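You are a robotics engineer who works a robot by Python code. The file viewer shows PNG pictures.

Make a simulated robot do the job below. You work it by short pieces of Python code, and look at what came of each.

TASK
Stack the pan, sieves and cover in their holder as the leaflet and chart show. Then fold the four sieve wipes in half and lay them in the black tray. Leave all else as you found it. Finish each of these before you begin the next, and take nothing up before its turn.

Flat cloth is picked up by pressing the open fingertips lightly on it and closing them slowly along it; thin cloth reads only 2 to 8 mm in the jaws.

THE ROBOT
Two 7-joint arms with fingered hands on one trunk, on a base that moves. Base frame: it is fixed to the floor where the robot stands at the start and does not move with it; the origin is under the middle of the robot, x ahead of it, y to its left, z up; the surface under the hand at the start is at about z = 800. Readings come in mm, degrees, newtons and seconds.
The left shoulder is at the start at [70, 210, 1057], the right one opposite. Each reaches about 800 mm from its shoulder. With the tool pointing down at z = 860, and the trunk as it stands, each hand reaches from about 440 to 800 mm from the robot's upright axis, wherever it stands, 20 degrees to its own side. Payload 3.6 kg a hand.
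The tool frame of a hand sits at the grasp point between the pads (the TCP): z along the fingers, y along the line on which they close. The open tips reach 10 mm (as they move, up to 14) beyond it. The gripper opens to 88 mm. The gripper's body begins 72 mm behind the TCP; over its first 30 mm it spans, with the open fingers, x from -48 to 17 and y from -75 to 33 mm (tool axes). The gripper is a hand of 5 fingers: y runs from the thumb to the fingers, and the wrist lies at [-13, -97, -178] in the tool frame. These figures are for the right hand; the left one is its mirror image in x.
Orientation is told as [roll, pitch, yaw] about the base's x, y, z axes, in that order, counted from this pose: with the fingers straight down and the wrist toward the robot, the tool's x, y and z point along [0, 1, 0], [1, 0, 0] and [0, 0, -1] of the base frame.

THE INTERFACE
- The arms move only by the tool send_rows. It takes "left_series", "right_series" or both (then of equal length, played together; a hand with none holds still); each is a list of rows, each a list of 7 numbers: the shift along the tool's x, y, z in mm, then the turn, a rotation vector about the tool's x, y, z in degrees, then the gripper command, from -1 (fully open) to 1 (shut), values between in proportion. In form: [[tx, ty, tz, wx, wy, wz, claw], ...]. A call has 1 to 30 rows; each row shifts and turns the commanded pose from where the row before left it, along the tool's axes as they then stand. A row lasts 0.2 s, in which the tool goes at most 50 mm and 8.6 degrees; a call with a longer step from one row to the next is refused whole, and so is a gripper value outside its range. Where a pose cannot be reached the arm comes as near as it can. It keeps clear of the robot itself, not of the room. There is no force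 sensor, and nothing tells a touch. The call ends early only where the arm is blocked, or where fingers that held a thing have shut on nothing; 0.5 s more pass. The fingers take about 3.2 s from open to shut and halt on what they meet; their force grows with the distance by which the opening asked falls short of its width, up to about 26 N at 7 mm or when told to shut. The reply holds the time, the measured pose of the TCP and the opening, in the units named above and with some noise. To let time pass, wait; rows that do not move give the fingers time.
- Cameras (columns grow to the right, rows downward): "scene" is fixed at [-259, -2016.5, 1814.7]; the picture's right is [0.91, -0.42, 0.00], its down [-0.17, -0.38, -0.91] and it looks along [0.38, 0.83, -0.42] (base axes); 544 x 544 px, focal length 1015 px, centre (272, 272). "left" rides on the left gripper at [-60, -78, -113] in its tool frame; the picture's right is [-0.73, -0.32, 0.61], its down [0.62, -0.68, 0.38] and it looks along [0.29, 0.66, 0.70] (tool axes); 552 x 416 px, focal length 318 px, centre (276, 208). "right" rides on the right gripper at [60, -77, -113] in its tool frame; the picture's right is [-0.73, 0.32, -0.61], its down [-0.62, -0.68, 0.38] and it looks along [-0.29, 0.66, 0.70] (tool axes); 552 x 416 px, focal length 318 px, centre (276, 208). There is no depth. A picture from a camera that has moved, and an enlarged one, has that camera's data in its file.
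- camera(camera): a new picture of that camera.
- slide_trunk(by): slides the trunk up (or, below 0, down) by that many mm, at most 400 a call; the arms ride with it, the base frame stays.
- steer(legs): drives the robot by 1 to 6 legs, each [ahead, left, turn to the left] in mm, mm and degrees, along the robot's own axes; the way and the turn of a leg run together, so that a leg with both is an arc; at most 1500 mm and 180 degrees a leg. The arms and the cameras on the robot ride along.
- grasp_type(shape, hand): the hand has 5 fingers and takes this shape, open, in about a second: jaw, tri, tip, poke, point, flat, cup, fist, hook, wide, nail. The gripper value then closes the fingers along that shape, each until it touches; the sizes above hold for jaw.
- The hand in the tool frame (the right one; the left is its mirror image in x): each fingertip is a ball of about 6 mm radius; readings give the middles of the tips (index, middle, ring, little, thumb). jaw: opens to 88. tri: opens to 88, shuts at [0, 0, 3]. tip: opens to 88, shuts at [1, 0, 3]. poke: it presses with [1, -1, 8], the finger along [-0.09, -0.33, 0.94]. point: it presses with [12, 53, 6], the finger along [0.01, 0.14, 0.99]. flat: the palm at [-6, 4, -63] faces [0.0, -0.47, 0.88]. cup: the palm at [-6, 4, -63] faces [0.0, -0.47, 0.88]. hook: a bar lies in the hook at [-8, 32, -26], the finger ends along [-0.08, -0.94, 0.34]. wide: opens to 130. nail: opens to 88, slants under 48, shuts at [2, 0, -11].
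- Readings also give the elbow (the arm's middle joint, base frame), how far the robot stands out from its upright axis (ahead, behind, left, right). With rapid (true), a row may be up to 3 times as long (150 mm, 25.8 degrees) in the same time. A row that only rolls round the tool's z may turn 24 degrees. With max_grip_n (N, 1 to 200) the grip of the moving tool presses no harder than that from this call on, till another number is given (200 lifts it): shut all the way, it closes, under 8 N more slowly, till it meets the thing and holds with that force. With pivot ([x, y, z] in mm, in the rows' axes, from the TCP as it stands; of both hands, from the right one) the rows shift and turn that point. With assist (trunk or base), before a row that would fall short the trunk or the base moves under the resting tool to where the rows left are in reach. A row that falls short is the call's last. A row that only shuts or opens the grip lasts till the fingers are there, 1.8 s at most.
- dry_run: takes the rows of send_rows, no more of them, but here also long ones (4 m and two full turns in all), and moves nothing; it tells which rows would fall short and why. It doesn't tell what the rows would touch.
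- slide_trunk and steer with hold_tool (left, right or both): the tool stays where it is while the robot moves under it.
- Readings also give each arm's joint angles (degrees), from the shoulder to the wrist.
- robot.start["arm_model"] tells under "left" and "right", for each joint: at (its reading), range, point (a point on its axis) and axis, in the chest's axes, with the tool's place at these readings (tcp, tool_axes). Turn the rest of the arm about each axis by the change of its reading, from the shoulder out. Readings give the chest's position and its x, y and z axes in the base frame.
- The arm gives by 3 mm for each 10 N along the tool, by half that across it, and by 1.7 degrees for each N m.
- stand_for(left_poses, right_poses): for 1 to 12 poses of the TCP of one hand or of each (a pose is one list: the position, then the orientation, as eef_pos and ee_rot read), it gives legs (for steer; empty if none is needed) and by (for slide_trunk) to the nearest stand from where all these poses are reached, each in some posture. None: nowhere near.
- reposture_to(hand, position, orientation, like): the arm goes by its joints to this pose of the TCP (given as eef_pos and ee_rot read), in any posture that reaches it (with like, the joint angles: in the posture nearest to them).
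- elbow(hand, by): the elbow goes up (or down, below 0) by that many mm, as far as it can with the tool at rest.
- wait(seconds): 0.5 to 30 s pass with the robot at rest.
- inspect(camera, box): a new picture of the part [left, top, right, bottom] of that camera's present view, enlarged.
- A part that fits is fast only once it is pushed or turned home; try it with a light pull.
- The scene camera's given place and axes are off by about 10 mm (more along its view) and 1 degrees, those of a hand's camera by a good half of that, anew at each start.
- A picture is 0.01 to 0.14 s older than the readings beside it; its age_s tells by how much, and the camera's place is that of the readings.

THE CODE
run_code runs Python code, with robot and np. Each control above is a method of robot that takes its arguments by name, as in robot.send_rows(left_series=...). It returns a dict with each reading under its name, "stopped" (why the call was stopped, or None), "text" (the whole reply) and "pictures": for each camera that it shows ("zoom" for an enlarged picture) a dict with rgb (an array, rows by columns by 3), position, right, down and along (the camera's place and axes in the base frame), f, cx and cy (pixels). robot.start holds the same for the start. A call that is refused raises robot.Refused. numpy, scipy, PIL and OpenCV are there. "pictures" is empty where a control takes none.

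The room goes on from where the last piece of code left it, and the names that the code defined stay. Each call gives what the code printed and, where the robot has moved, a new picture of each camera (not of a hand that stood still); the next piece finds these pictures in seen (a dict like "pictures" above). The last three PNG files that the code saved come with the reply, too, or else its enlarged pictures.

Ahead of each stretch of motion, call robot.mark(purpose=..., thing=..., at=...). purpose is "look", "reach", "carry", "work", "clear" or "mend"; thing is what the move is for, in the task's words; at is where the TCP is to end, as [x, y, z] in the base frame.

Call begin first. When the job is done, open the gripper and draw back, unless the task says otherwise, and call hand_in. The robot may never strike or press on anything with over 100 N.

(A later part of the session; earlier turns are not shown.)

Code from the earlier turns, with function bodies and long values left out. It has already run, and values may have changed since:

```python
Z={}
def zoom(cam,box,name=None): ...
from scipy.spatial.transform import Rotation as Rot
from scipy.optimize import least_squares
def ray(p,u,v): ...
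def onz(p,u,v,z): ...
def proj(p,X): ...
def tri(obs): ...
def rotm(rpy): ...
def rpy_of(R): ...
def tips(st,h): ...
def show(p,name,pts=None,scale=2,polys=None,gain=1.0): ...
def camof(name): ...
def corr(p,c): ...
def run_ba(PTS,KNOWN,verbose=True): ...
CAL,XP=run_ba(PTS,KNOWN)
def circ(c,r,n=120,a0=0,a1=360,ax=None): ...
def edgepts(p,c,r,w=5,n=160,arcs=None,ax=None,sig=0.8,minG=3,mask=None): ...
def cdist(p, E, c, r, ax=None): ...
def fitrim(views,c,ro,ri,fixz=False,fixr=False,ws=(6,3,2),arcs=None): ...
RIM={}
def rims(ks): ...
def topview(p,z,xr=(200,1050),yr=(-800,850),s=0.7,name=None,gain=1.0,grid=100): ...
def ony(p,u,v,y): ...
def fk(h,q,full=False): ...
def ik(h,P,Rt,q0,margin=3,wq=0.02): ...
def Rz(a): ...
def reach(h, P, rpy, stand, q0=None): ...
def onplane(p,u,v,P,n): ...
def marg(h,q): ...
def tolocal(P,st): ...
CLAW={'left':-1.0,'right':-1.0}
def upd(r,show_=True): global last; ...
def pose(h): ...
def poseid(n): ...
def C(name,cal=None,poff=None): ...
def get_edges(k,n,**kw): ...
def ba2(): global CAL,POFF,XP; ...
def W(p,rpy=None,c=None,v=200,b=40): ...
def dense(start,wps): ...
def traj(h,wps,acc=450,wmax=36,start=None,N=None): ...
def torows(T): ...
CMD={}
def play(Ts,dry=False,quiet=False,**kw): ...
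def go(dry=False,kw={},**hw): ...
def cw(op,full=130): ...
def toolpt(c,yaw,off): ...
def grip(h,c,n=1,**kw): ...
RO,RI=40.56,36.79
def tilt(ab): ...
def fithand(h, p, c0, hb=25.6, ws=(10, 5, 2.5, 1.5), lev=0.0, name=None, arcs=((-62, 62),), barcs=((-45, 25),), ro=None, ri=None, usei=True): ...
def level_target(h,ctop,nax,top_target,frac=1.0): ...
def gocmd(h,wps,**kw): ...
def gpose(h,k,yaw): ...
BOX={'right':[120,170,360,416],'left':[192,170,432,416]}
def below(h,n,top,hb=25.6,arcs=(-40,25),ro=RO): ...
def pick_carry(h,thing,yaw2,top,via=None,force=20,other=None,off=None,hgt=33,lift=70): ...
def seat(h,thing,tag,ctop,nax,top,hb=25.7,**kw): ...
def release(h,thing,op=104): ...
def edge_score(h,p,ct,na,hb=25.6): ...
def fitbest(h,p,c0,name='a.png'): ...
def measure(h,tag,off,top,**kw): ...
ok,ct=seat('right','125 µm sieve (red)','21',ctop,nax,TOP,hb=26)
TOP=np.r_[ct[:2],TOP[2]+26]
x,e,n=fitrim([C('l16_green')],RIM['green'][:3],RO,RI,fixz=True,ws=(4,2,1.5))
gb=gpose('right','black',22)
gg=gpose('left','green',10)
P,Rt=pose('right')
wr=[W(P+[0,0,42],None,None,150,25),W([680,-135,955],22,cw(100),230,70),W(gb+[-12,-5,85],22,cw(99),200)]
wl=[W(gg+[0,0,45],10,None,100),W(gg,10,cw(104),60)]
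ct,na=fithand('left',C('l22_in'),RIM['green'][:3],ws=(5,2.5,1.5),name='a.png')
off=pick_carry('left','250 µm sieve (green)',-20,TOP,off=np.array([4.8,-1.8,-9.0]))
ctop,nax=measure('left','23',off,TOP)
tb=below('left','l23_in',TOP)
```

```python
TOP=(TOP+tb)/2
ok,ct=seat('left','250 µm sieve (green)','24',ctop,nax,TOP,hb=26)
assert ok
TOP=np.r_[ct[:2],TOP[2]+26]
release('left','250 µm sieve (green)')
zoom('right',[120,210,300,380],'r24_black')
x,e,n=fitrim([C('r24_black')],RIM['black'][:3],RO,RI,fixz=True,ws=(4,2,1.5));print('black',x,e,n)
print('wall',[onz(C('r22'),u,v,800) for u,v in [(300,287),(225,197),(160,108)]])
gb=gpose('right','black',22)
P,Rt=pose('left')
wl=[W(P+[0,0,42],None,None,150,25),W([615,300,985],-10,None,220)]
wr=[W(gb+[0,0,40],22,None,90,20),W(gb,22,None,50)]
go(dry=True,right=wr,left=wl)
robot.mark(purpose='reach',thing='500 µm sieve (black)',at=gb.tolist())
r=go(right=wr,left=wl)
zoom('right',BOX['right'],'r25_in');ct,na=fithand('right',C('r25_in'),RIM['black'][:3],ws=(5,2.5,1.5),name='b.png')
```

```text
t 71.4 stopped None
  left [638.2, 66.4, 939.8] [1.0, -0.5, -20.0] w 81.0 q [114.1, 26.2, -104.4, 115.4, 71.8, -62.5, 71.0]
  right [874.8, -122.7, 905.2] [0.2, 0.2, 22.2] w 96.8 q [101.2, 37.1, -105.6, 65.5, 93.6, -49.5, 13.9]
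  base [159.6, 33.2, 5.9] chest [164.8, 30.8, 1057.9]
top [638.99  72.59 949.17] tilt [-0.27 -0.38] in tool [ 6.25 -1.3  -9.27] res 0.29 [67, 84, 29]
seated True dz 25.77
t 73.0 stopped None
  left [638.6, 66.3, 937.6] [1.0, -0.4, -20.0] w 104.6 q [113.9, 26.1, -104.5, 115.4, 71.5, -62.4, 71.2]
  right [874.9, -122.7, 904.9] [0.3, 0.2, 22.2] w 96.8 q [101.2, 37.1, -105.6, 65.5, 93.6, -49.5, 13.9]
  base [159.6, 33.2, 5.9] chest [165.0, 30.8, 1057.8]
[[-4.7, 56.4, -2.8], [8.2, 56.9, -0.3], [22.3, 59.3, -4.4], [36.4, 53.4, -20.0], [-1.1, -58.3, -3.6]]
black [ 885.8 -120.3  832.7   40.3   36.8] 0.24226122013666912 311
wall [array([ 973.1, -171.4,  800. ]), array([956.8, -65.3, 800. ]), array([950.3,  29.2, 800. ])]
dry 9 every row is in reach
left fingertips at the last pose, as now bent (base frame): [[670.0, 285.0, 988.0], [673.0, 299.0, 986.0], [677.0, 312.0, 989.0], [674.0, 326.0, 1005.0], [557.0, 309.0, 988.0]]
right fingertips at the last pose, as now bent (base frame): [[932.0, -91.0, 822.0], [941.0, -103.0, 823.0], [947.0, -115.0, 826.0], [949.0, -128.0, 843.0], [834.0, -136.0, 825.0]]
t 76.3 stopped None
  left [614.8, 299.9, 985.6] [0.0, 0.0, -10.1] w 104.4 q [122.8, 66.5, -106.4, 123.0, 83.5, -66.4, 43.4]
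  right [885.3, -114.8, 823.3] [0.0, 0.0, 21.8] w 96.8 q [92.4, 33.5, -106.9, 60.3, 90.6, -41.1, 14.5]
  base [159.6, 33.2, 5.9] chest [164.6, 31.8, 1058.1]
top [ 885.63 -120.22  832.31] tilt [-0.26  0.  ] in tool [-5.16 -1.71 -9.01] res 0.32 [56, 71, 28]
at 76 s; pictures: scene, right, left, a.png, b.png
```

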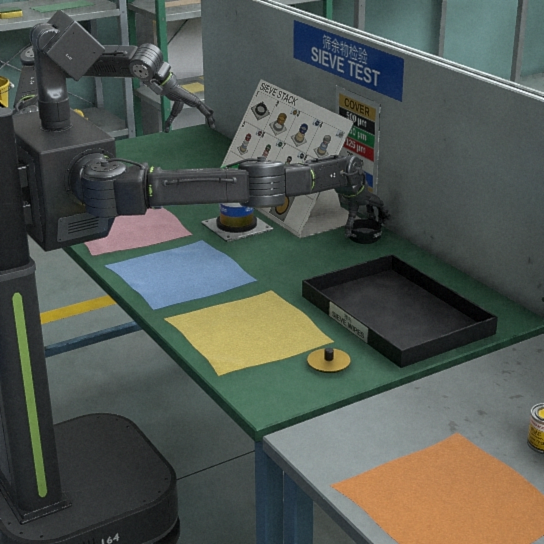

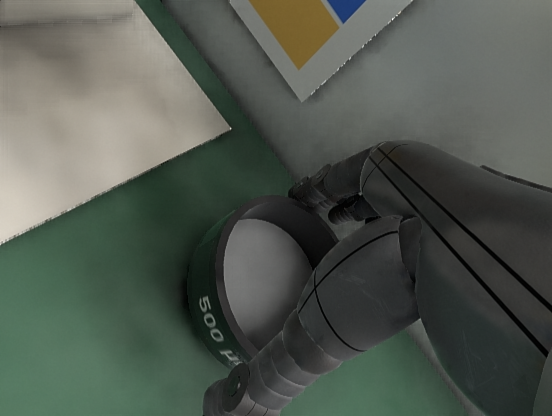

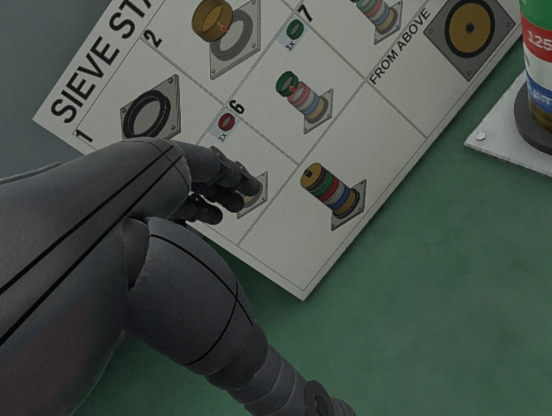

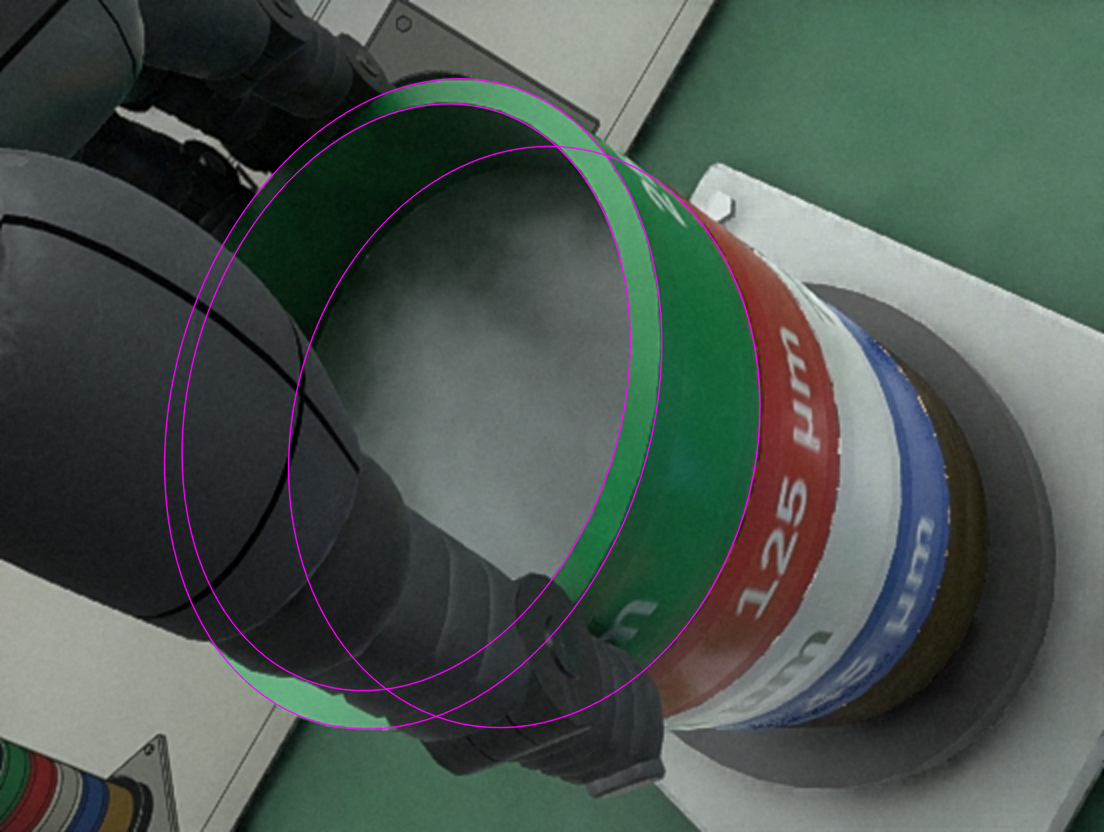

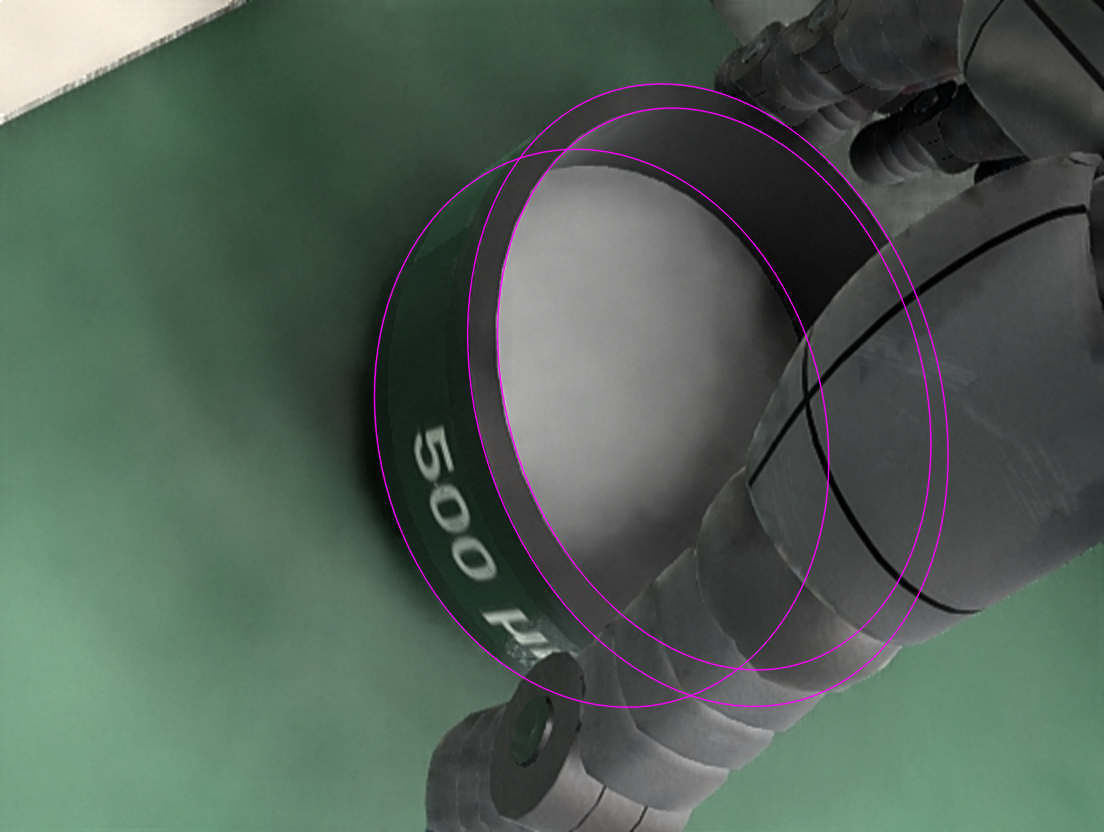

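```python
off=pick_carry('right','500 µm sieve (black)',25,TOP,via=[W([700,-140,975],22,None,210,70)],off=np.array([-4.8,-1.8,-8.3]),lift=55)
ctop,nax=measure('right','26',off,TOP)
tb=below('right','r26_in',TOP);print(TOP)
```

```text
t 77.9 stopped None
  left [614.3, 300.0, 985.0] [0.0, -0.1, -10.1] w 104.4 q [122.7, 66.6, -106.5, 123.0, 83.4, -66.3, 43.5]
  right [885.2, -115.3, 824.5] [-0.1, 0.1, 21.8] w 78.6 q [92.4, 33.5, -106.8, 60.0, 90.8, -41.4, 14.2]
  base [159.6, 33.2, 5.9] chest [164.1, 31.8, 1058.2]
[[6.1, 38.6, 3.3], [-9.9, 40.4, 3.0], [-23.3, 37.9, 0.3], [-35.7, 31.8, -10.3], [0.2, -48.2, 2.3]]
t 82.3 stopped None
  left [614.5, 300.4, 984.7] [0.0, 0.0, -10.1] w 104.4 q [122.6, 66.5, -106.5, 123.0, 83.3, -66.3, 43.5]
  right [637.8, 77.3, 981.0] [0.1, 0.1, 25.0] w 77.6 q [120.0, 28.4, -103.6, 114.9, 78.9, -66.1, 73.0]
  base [159.6, 33.2, 5.9] chest [164.1, 32.2, 1058.8]
[[5.6, 38.3, 3.9], [-9.9, 40.4, 3.0], [-22.0, 37.9, -0.7], [-35.7, 31.8, -10.3], [0.5, -48.8, 1.9]]
score 130
top [637.08  69.64 988.58] tilt [ 1.74 -0.6 ] in tool [-6.63 -3.91 -7.58] res 0.37 [59, 76, 25]
below [638.8  72.6] 0.25 [32, 30]
[639.   72.6 949.4]
at 82 s; pictures: scene, right, a.png, c.png, b.png
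```

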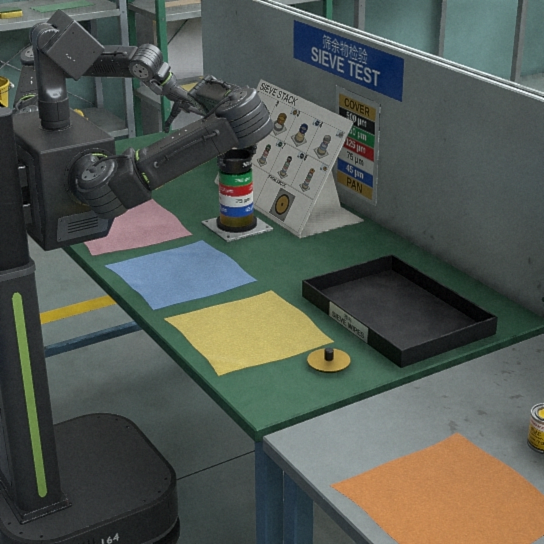

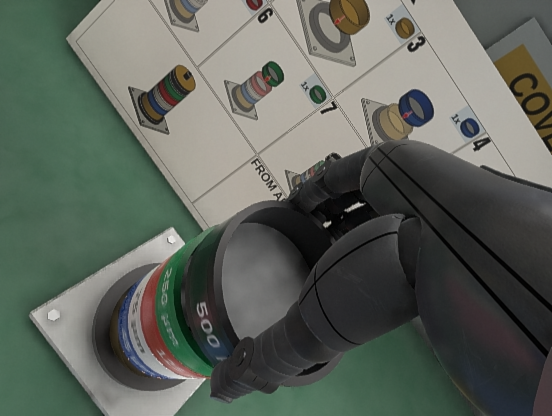

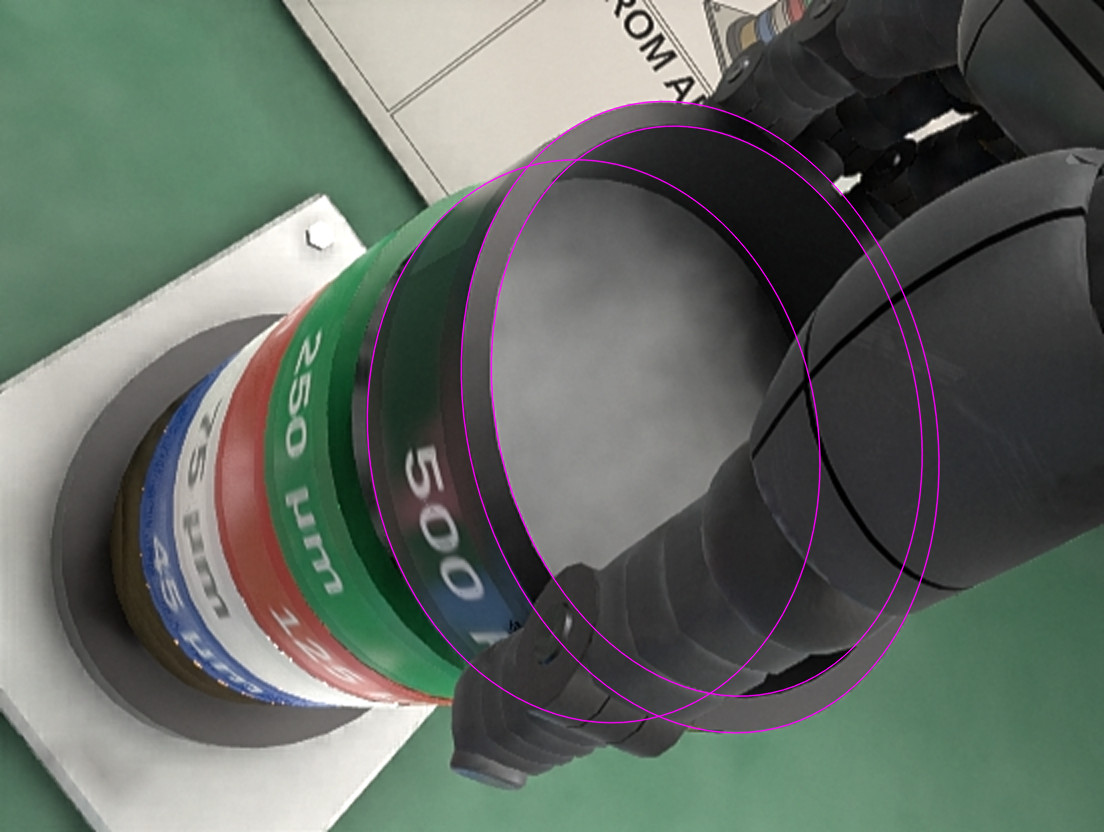

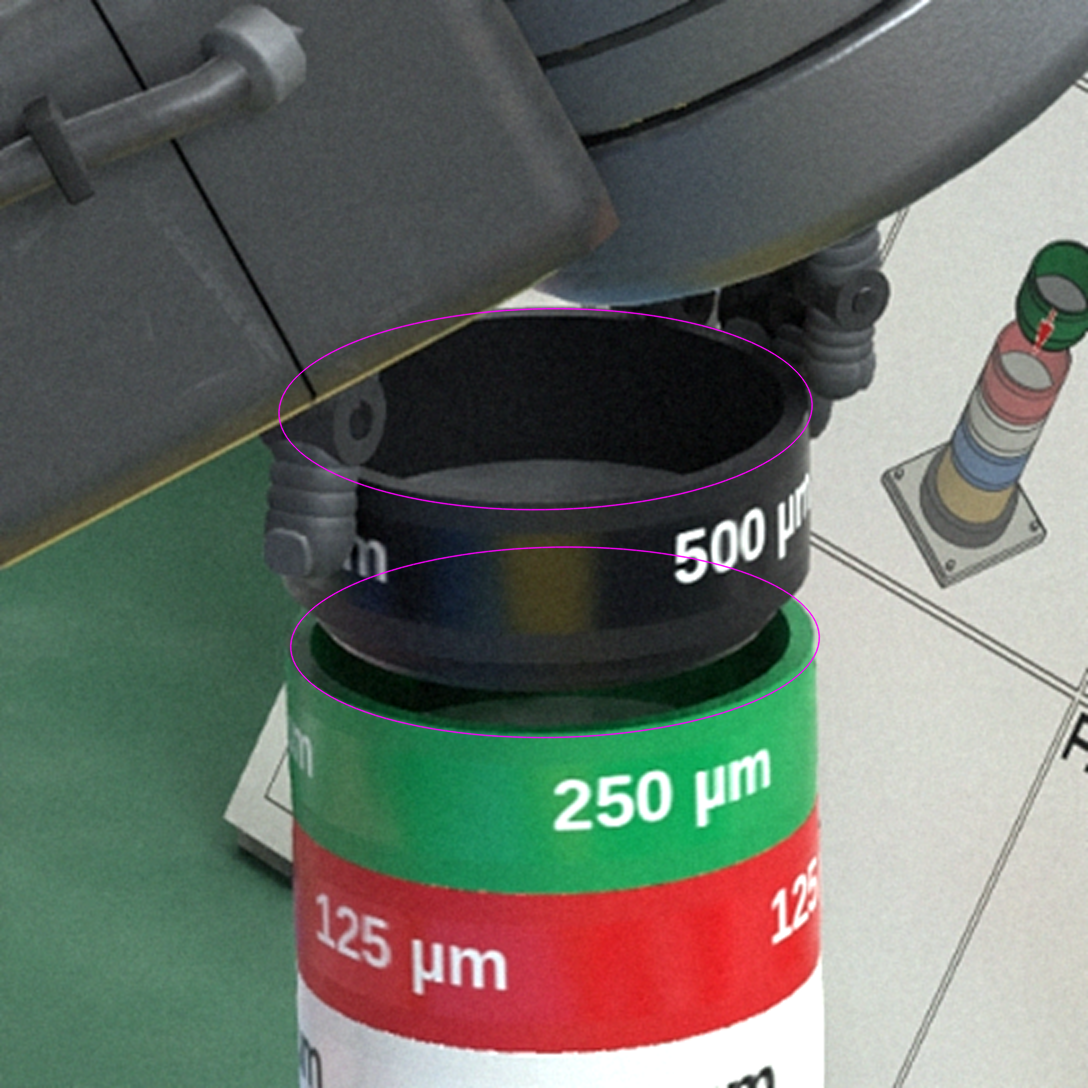

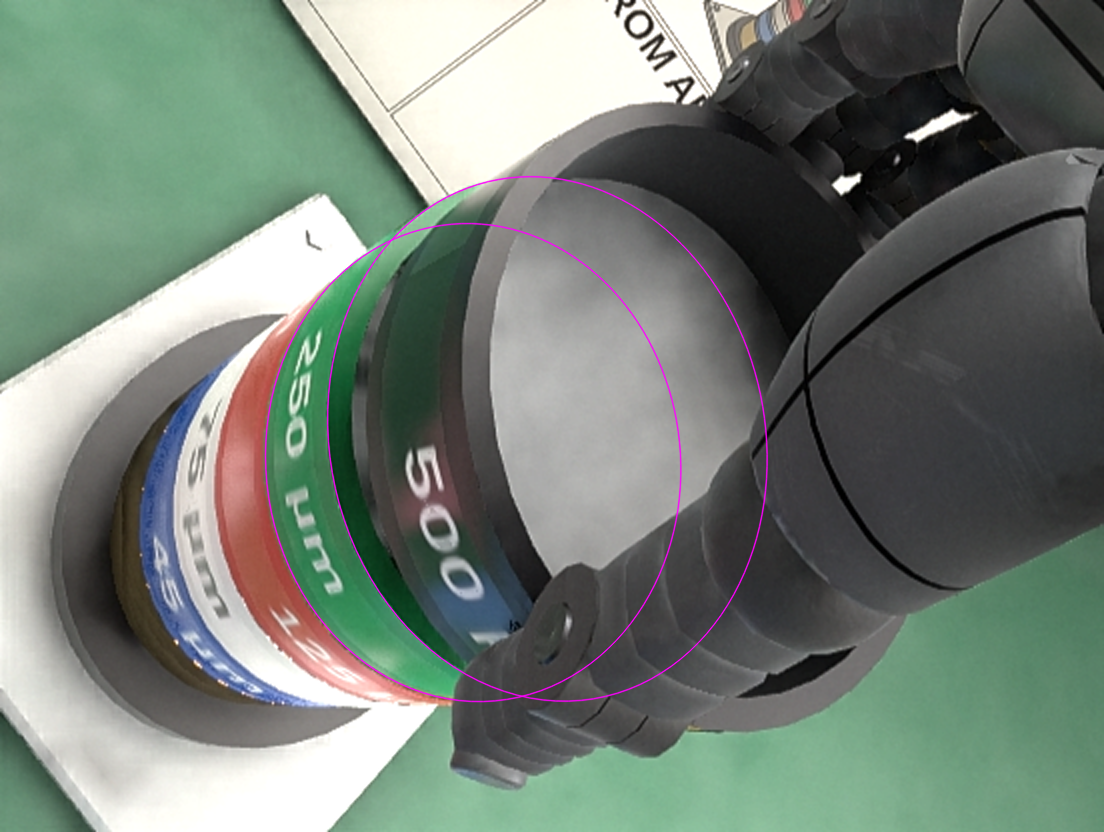

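```python
TOP=(TOP+tb)/2
ok,ct=seat('right','500 µm sieve (black)','27',ctop,nax,TOP,hb=26)
assert ok
TOP=np.r_[ct[:2],TOP[2]+26]
release('right','500 µm sieve (black)')
def fitcirc(views,c,r,ws=(5,2.5,1.5),arcs=None,fixz=False,fixr=False):
    x=np.r_[c,r].astype(float);x0=x.copy()
    for w in ws:
        E=[(p,edgepts(p,x[:3],x[3],w,arcs=arcs)) for p in views]
        f=lambda y:np.concatenate([cdist(p,e,y[:3],y[3]) for p,e in E if len(e)]+[[(y[2]-x0[2])*100*fixz,(y[3]-x0[3])*100*fixr]])
        x=least_squares(f,x,loss='cauchy',f_scale=.7).x
    return x,np.median(abs(f(x))),[len(e) for p,e in E]
print(XP['knob'])
cv_,e,n=fitcirc([C('s_cov'),C('r_cov')],[*XP['knob'][:2],808.5],40.5,ws=(8,4,2,1.5));print('cover',cv_,e,n)
kc,e,n=fitcirc([C('s_cov'),C('r_cov')],XP['knob'],7.2,ws=(3,2,1.5));print('knob top',kc,e,n)
show(C('s_cov'),'b.png',polys=[circ(cv_[:3],cv_[3]),circ(cv_[:3]-[0,0,2],cv_[3]),circ(kc[:3],kc[3]),circ(kc[:3]-[0,0,2],9),circ([*cv_[:2],800],34)],gain=1.4)
```

```text
t 83.5 stopped None
  left [614.5, 300.4, 984.9] [0.0, -0.1, -10.1] w 104.4 q [122.7, 66.5, -106.5, 123.0, 83.3, -66.2, 43.5]
  right [640.3, 79.8, 967.3] [-1.4, 1.0, 25.0] w 77.6 q [118.8, 26.7, -104.6, 114.0, 77.7, -66.6, 73.2]
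  base [159.6, 33.2, 5.9] chest [164.0, 32.2, 1058.9]
top [639.33  72.48 975.51] tilt [-0.01 -0.19] in tool [-6.42 -4.12 -7.99] res 0.31 [57, 80, 27]
seated True dz 26.11
t 85.2 stopped None
  left [614.5, 300.4, 984.8] [0.0, 0.0, -10.1] w 104.4 q [122.6, 66.5, -106.5, 123.0, 83.3, -66.3, 43.5]
  right [640.5, 79.5, 966.0] [-1.4, 1.0, 25.0] w 98.8 q [118.7, 26.7, -104.7, 114.1, 77.6, -66.6, 73.3]
  base [159.6, 33.2, 5.9] chest [164.0, 32.3, 1058.9]
[[4.6, 55.2, -0.4], [-10.4, 58.2, -1.2], [-23.2, 57.5, -5.5], [-36.1, 55.0, -21.0], [1.2, -58.8, -2.8]]
[ 540.  -579.   830.4]
cover [ 539.8 -579.6  808.4   40.6] 0.23812824702632698 [153, 93]
knob top [ 539.7 -579.5  830.4    7.1] 0.22716325287484884 [140, 143]
at 85 s; pictures: scene, right, a.png, b.png
```

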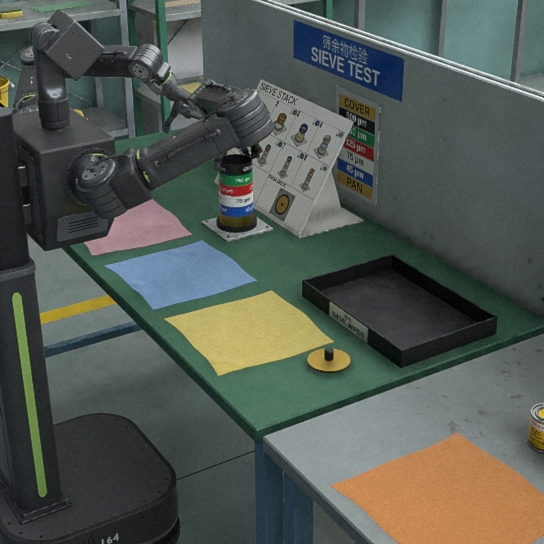

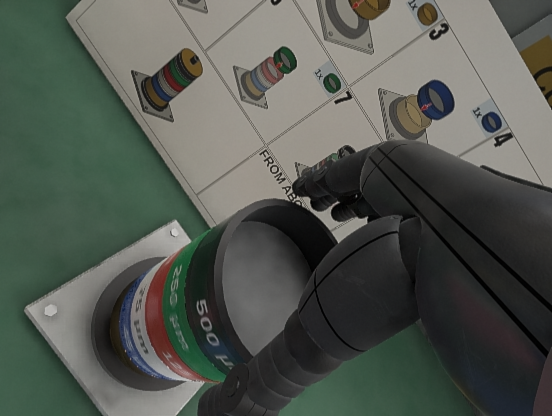

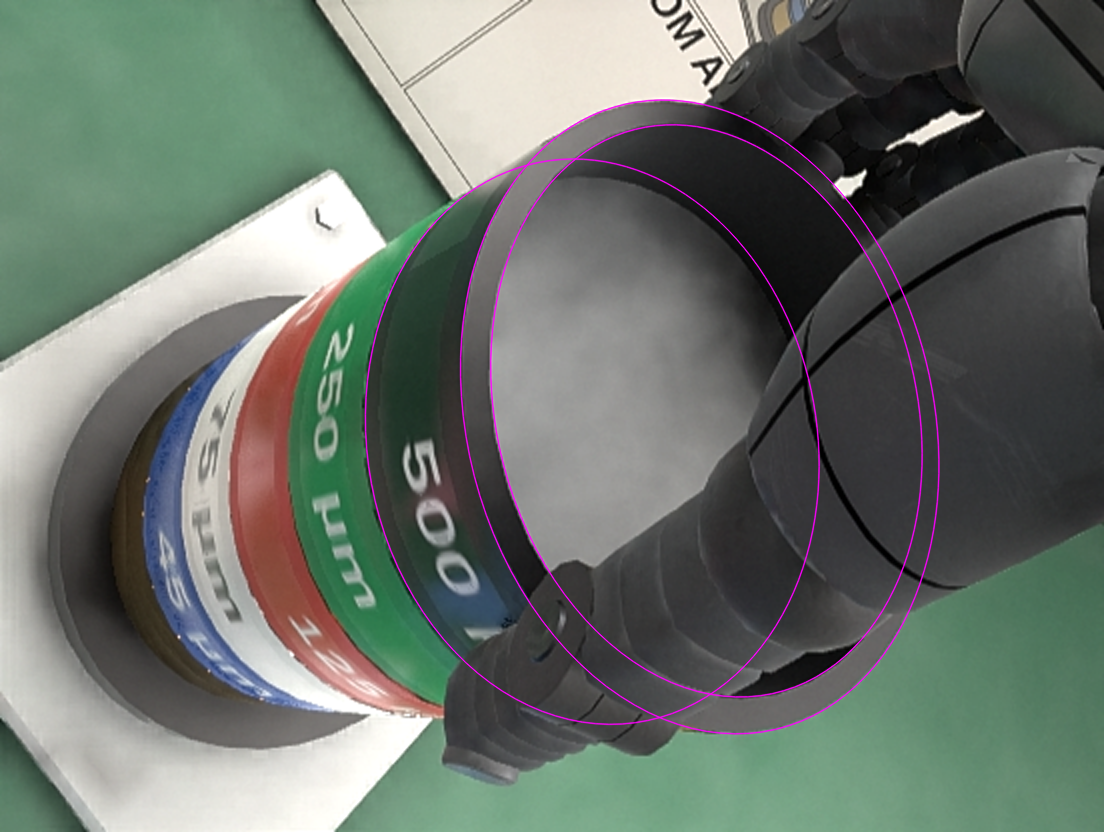

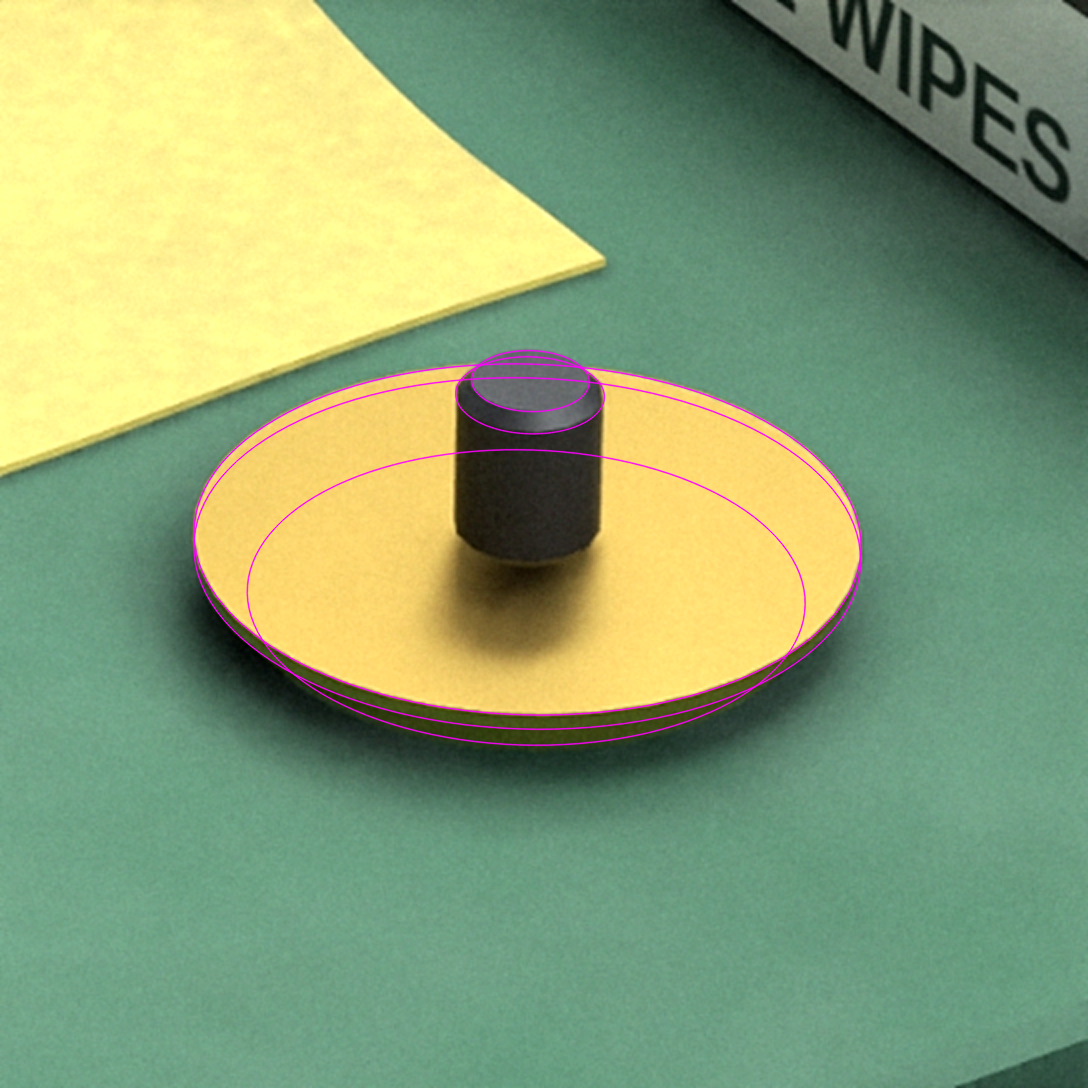

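```python
gc=toolpt([539.8,-579.6,822.5],-5,[-1.5,-0.5,0])
P,Rt=pose('right')
wr=[W(P+[0,0,42],None,None,150,25),W([615,-60,1008],20,cw(90),230,60),W(gc+[0,20,70],-5,cw(52),240,50),W(gc+[0,0,30],-5,cw(48),120,15),W(gc,-5,cw(48),60)]
go(dry=True,right=wr)
robot.mark(purpose='reach',thing='cover',at=gc.tolist())
r=go(right=wr);print(r['right_fingertips'])
zoom('right',BOX['right'],'r28_in')
zoom('scene',[205,140,295,240],'s28')
show(C('r28_in'),'a.png',polys=[circ(cv_[:3],cv_[3]),circ(kc[:3],kc[3])])
show(C('s28'),'b.png',gain=1.4)
```

```text
dry 22 every row is in reach
right fingertips at the last pose, as now bent (base frame): [[597.0, -578.0, 824.0], [598.0, -593.0, 824.0], [597.0, -606.0, 828.0], [592.0, -619.0, 844.0], [482.0, -572.0, 826.0]]
t 90.9 stopped None
  left [614.6, 298.8, 985.1] [0.1, 0.0, -10.1] w 104.4 q [122.8, 66.3, -106.4, 122.5, 83.7, -66.4, 43.2]
  right [540.6, -577.9, 822.5] [-0.2, 0.5, -4.8] w 48.4 q [105.8, 117.3, -106.6, 92.5, 92.2, -52.3, -16.3]
  base [159.6, 33.2, 5.9] chest [162.8, 30.4, 1056.1]
[[4.6, 29.9, 3.6], [-8.6, 30.0, 2.9], [-22.7, 30.6, 0.0], [-36.5, 33.0, -9.9], [0.0, -30.8, 3.0]]
at 91 s; pictures: scene, right, a.png, b.png
```

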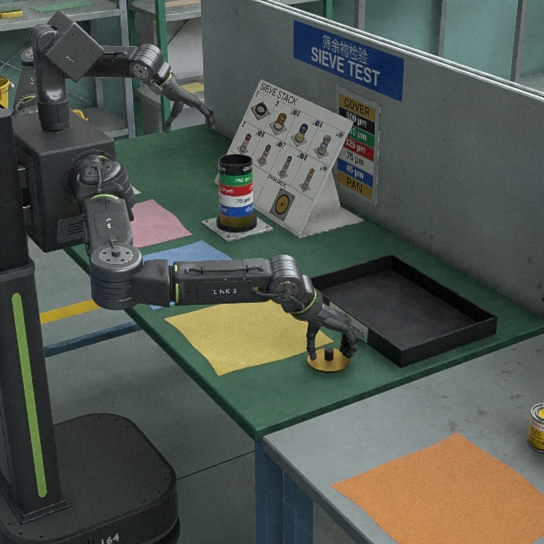

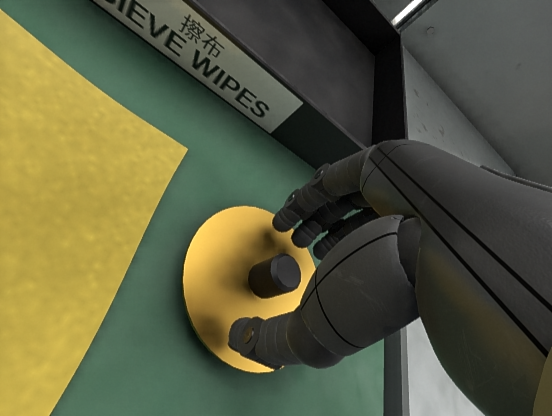

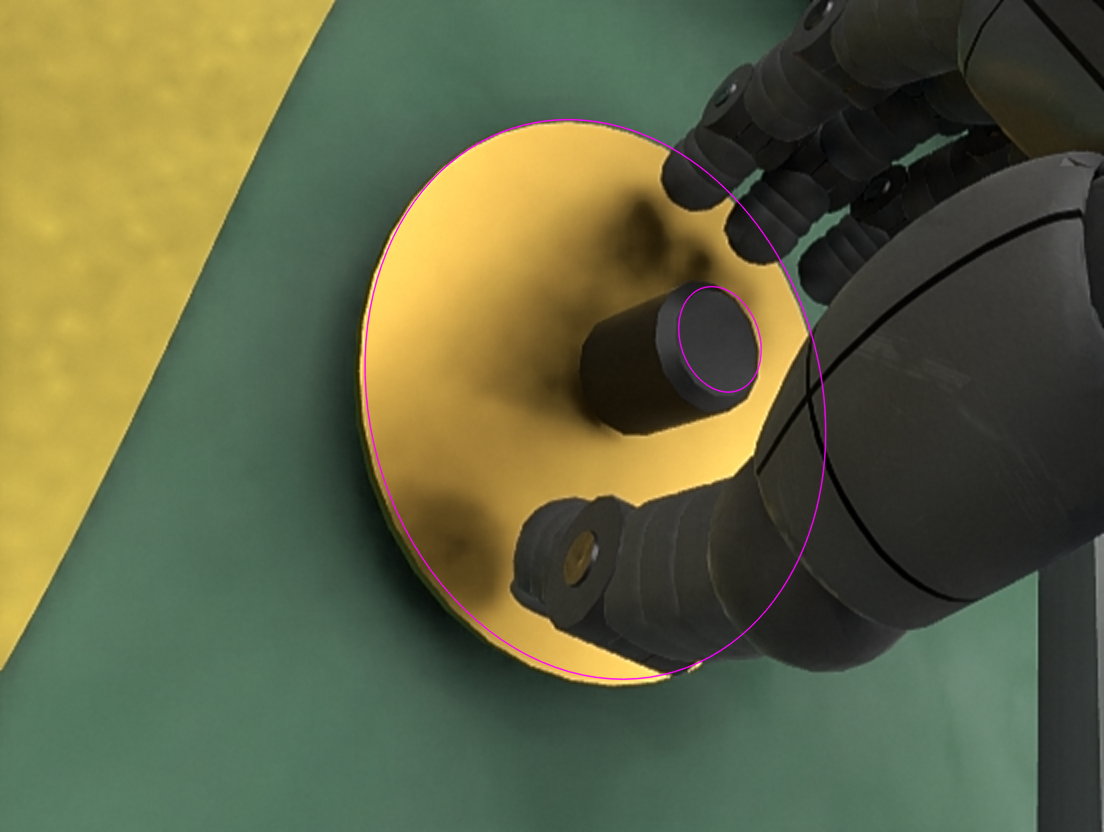

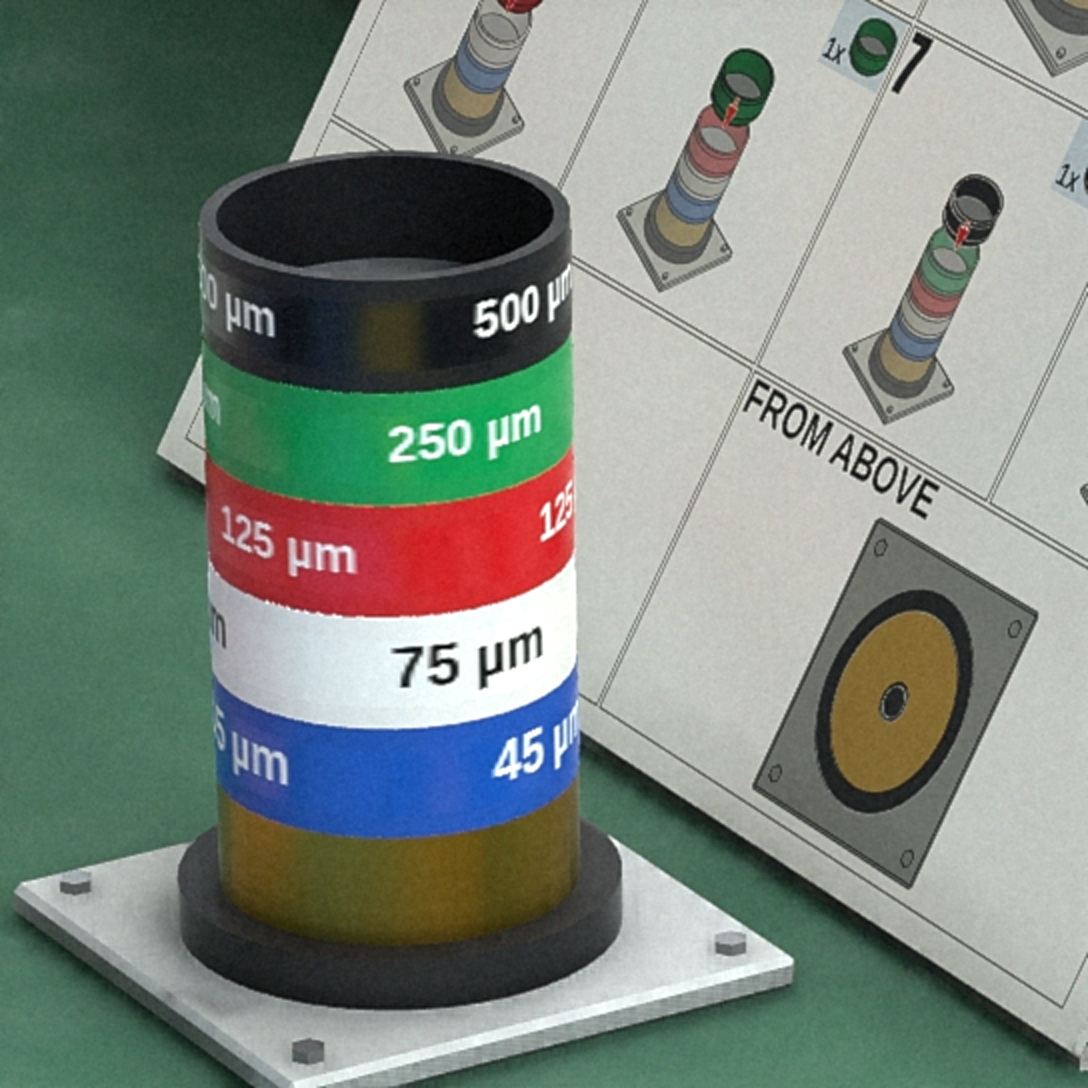

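```python
Z['r28']=seen['right']
CMD['right']=pose('right')
r=grip('right',cw(4),max_grip_n=14)
zoom('right',BOX['right'],'r29_in')
show(C('r29_in'),'a.png',polys=[circ(cv_[:3],cv_[3]),circ(kc[:3],kc[3])])
```

```text
t 92.4 stopped None
  left [614.7, 298.8, 985.1] [0.1, 0.0, -10.1] w 104.4 q [122.8, 66.3, -106.4, 122.5, 83.7, -66.4, 43.2]
  right [540.6, -577.9, 822.7] [-0.1, 0.5, -4.8] w 10.4 q [105.8, 117.3, -106.6, 92.5, 92.2, -52.4, -16.3]
  base [159.6, 33.2, 5.9] chest [162.8, 30.4, 1056.0]
[[5.3, 10.0, 3.2], [-10.2, 12.5, 2.9], [-23.9, 5.0, -0.1], [-36.3, 6.8, -10.4], [0.1, -11.5, 1.2]]
at 92 s; pictures: scene, right, a.png
```

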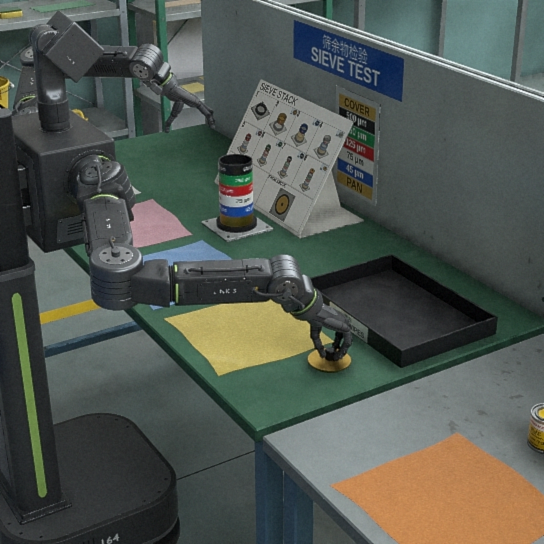

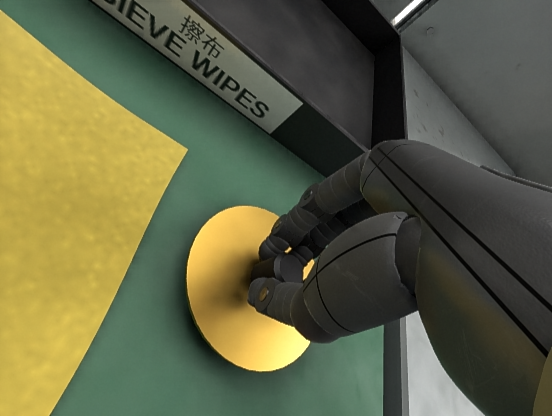

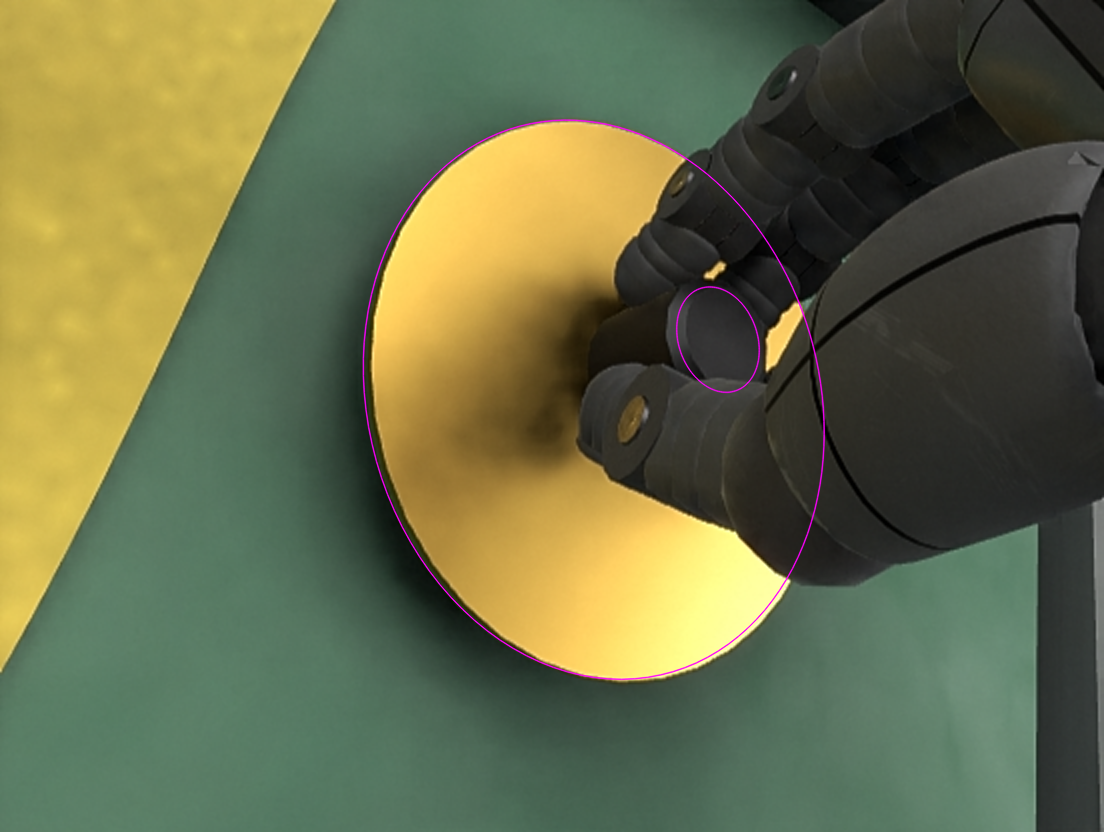

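```python
offc=np.array([-2.8,-0.3,14.2])
hov=toolpt(TOP+[0,0,8.5+13],25,offc);P,Rt=CMD['right']
wr=[W(P+[0,0,70],None,None,130,35),W([618,-50,hov[2]+18],22,None,210,60),W(hov+[0,0,18],25,None,160,16),W(hov,25,None,60)]
T={'right':traj('right',wr,start=(P,Rt,CLAW['right']))}
play(T,dry=True)
robot.mark(purpose='carry',thing='cover',at=toolpt(TOP+[0,0,2],25,offc).tolist())
r=play(T);print(r['right_fingertips'])
zoom('right',BOX['right'],'r30_in');zoom('scene',[200,120,270,190],'s30')
def fitcover(h,p,c0,ws=(12,6,3,1.5,1.5),name='a.png'):
    P,Rt=pose(h)
    a=Rt[:,0].copy();a[2]=0;a/=np.linalg.norm(a);b=Rt[:,1].copy();b-=a*(a@b);b[2]=0;b/=np.linalg.norm(b)
    A0=np.stack([a,b,[0,0,1]],1);x=np.r_[c0,0,0].astype(float)
    def cs(y):
        A=tilt(y[3:5])@A0
        return [(y[:3],40.6,A,[(-135,75)]),(y[:3]+A[:,2]*22,7.1,A,[(-30,130)])]
    for w in ws:
        E=[edgepts(p,c,r,w if r>10 else min(w,3),n=180 if r>10 else 60,arcs=ar,ax=A,minG=1.2) for c,r,A,ar in cs(x)]
        if w>5: E[1]=E[1][:0]
        f=lambda y:np.concatenate([cdist(p,e,c,r,A) for e,(c,r,A,ar) in zip(E,cs(y)) if len(e)])
        x=least_squares(f,x,loss='cauchy',f_scale=.7).x
    show(p,name,polys=[circ(c,r,ax=A) for c,r,A,ar in cs(x)],gain=1.3)
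    with np.printoptions(precision=2): print('cover',x,'in tool',Rt.T@(x[:3]-P),np.median(abs(f(x))),[len(e) for e in E])
    return x[:3],tilt(x[3:5])[:,2]
P,Rt=pose('right')
ctop,nax=fitcover('right',C('r30_in'),P+Rt@offc)
tb=below('right','r30_in',TOP,hb=26);print(TOP)
show(C('s30'),'c.png',polys=[circ(TOP,RO),circ(ctop,RO,ax=Rot.from_rotvec(np.cross([0,0,1],nax)).as_matrix())],gain=1.5)
```

```text
dry 23 every row is in reach
right fingertips at the last pose, as now bent (base frame): [[646.0, 83.0, 1011.0], [654.0, 70.0, 1011.0], [653.0, 55.0, 1014.0], [661.0, 44.0, 1024.0], [629.0, 69.0, 1011.0]]
t 98.3 stopped None
  left [614.5, 300.3, 984.8] [0.0, 0.0, -10.1] w 104.4 q [122.7, 66.5, -106.5, 123.0, 83.4, -66.3, 43.5]
  right [639.0, 74.1, 1013.9] [0.0, -0.2, 24.6] w 7.6 q [124.7, 28.5, -103.3, 112.8, 84.6, -66.6, 69.8]
  base [159.6, 33.2, 5.9] chest [164.1, 32.1, 1058.4]
[[5.9, 6.4, 1.7], [-9.9, 12.3, 3.9], [-22.3, 4.5, 0.0], [-35.8, 5.0, -10.3], [0.4, -10.5, 1.7]]
cover [640.64  71.07 999.76   1.48   4.13] in tool [-3.44  0.18 14.14] 0.24599517822770947 [104, 23]
below [639.3  72.6] 0.26 [31, 26]
[639.3  72.5 975.4]
at 98 s; pictures: scene, right, a.png, b.png, c.png
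```

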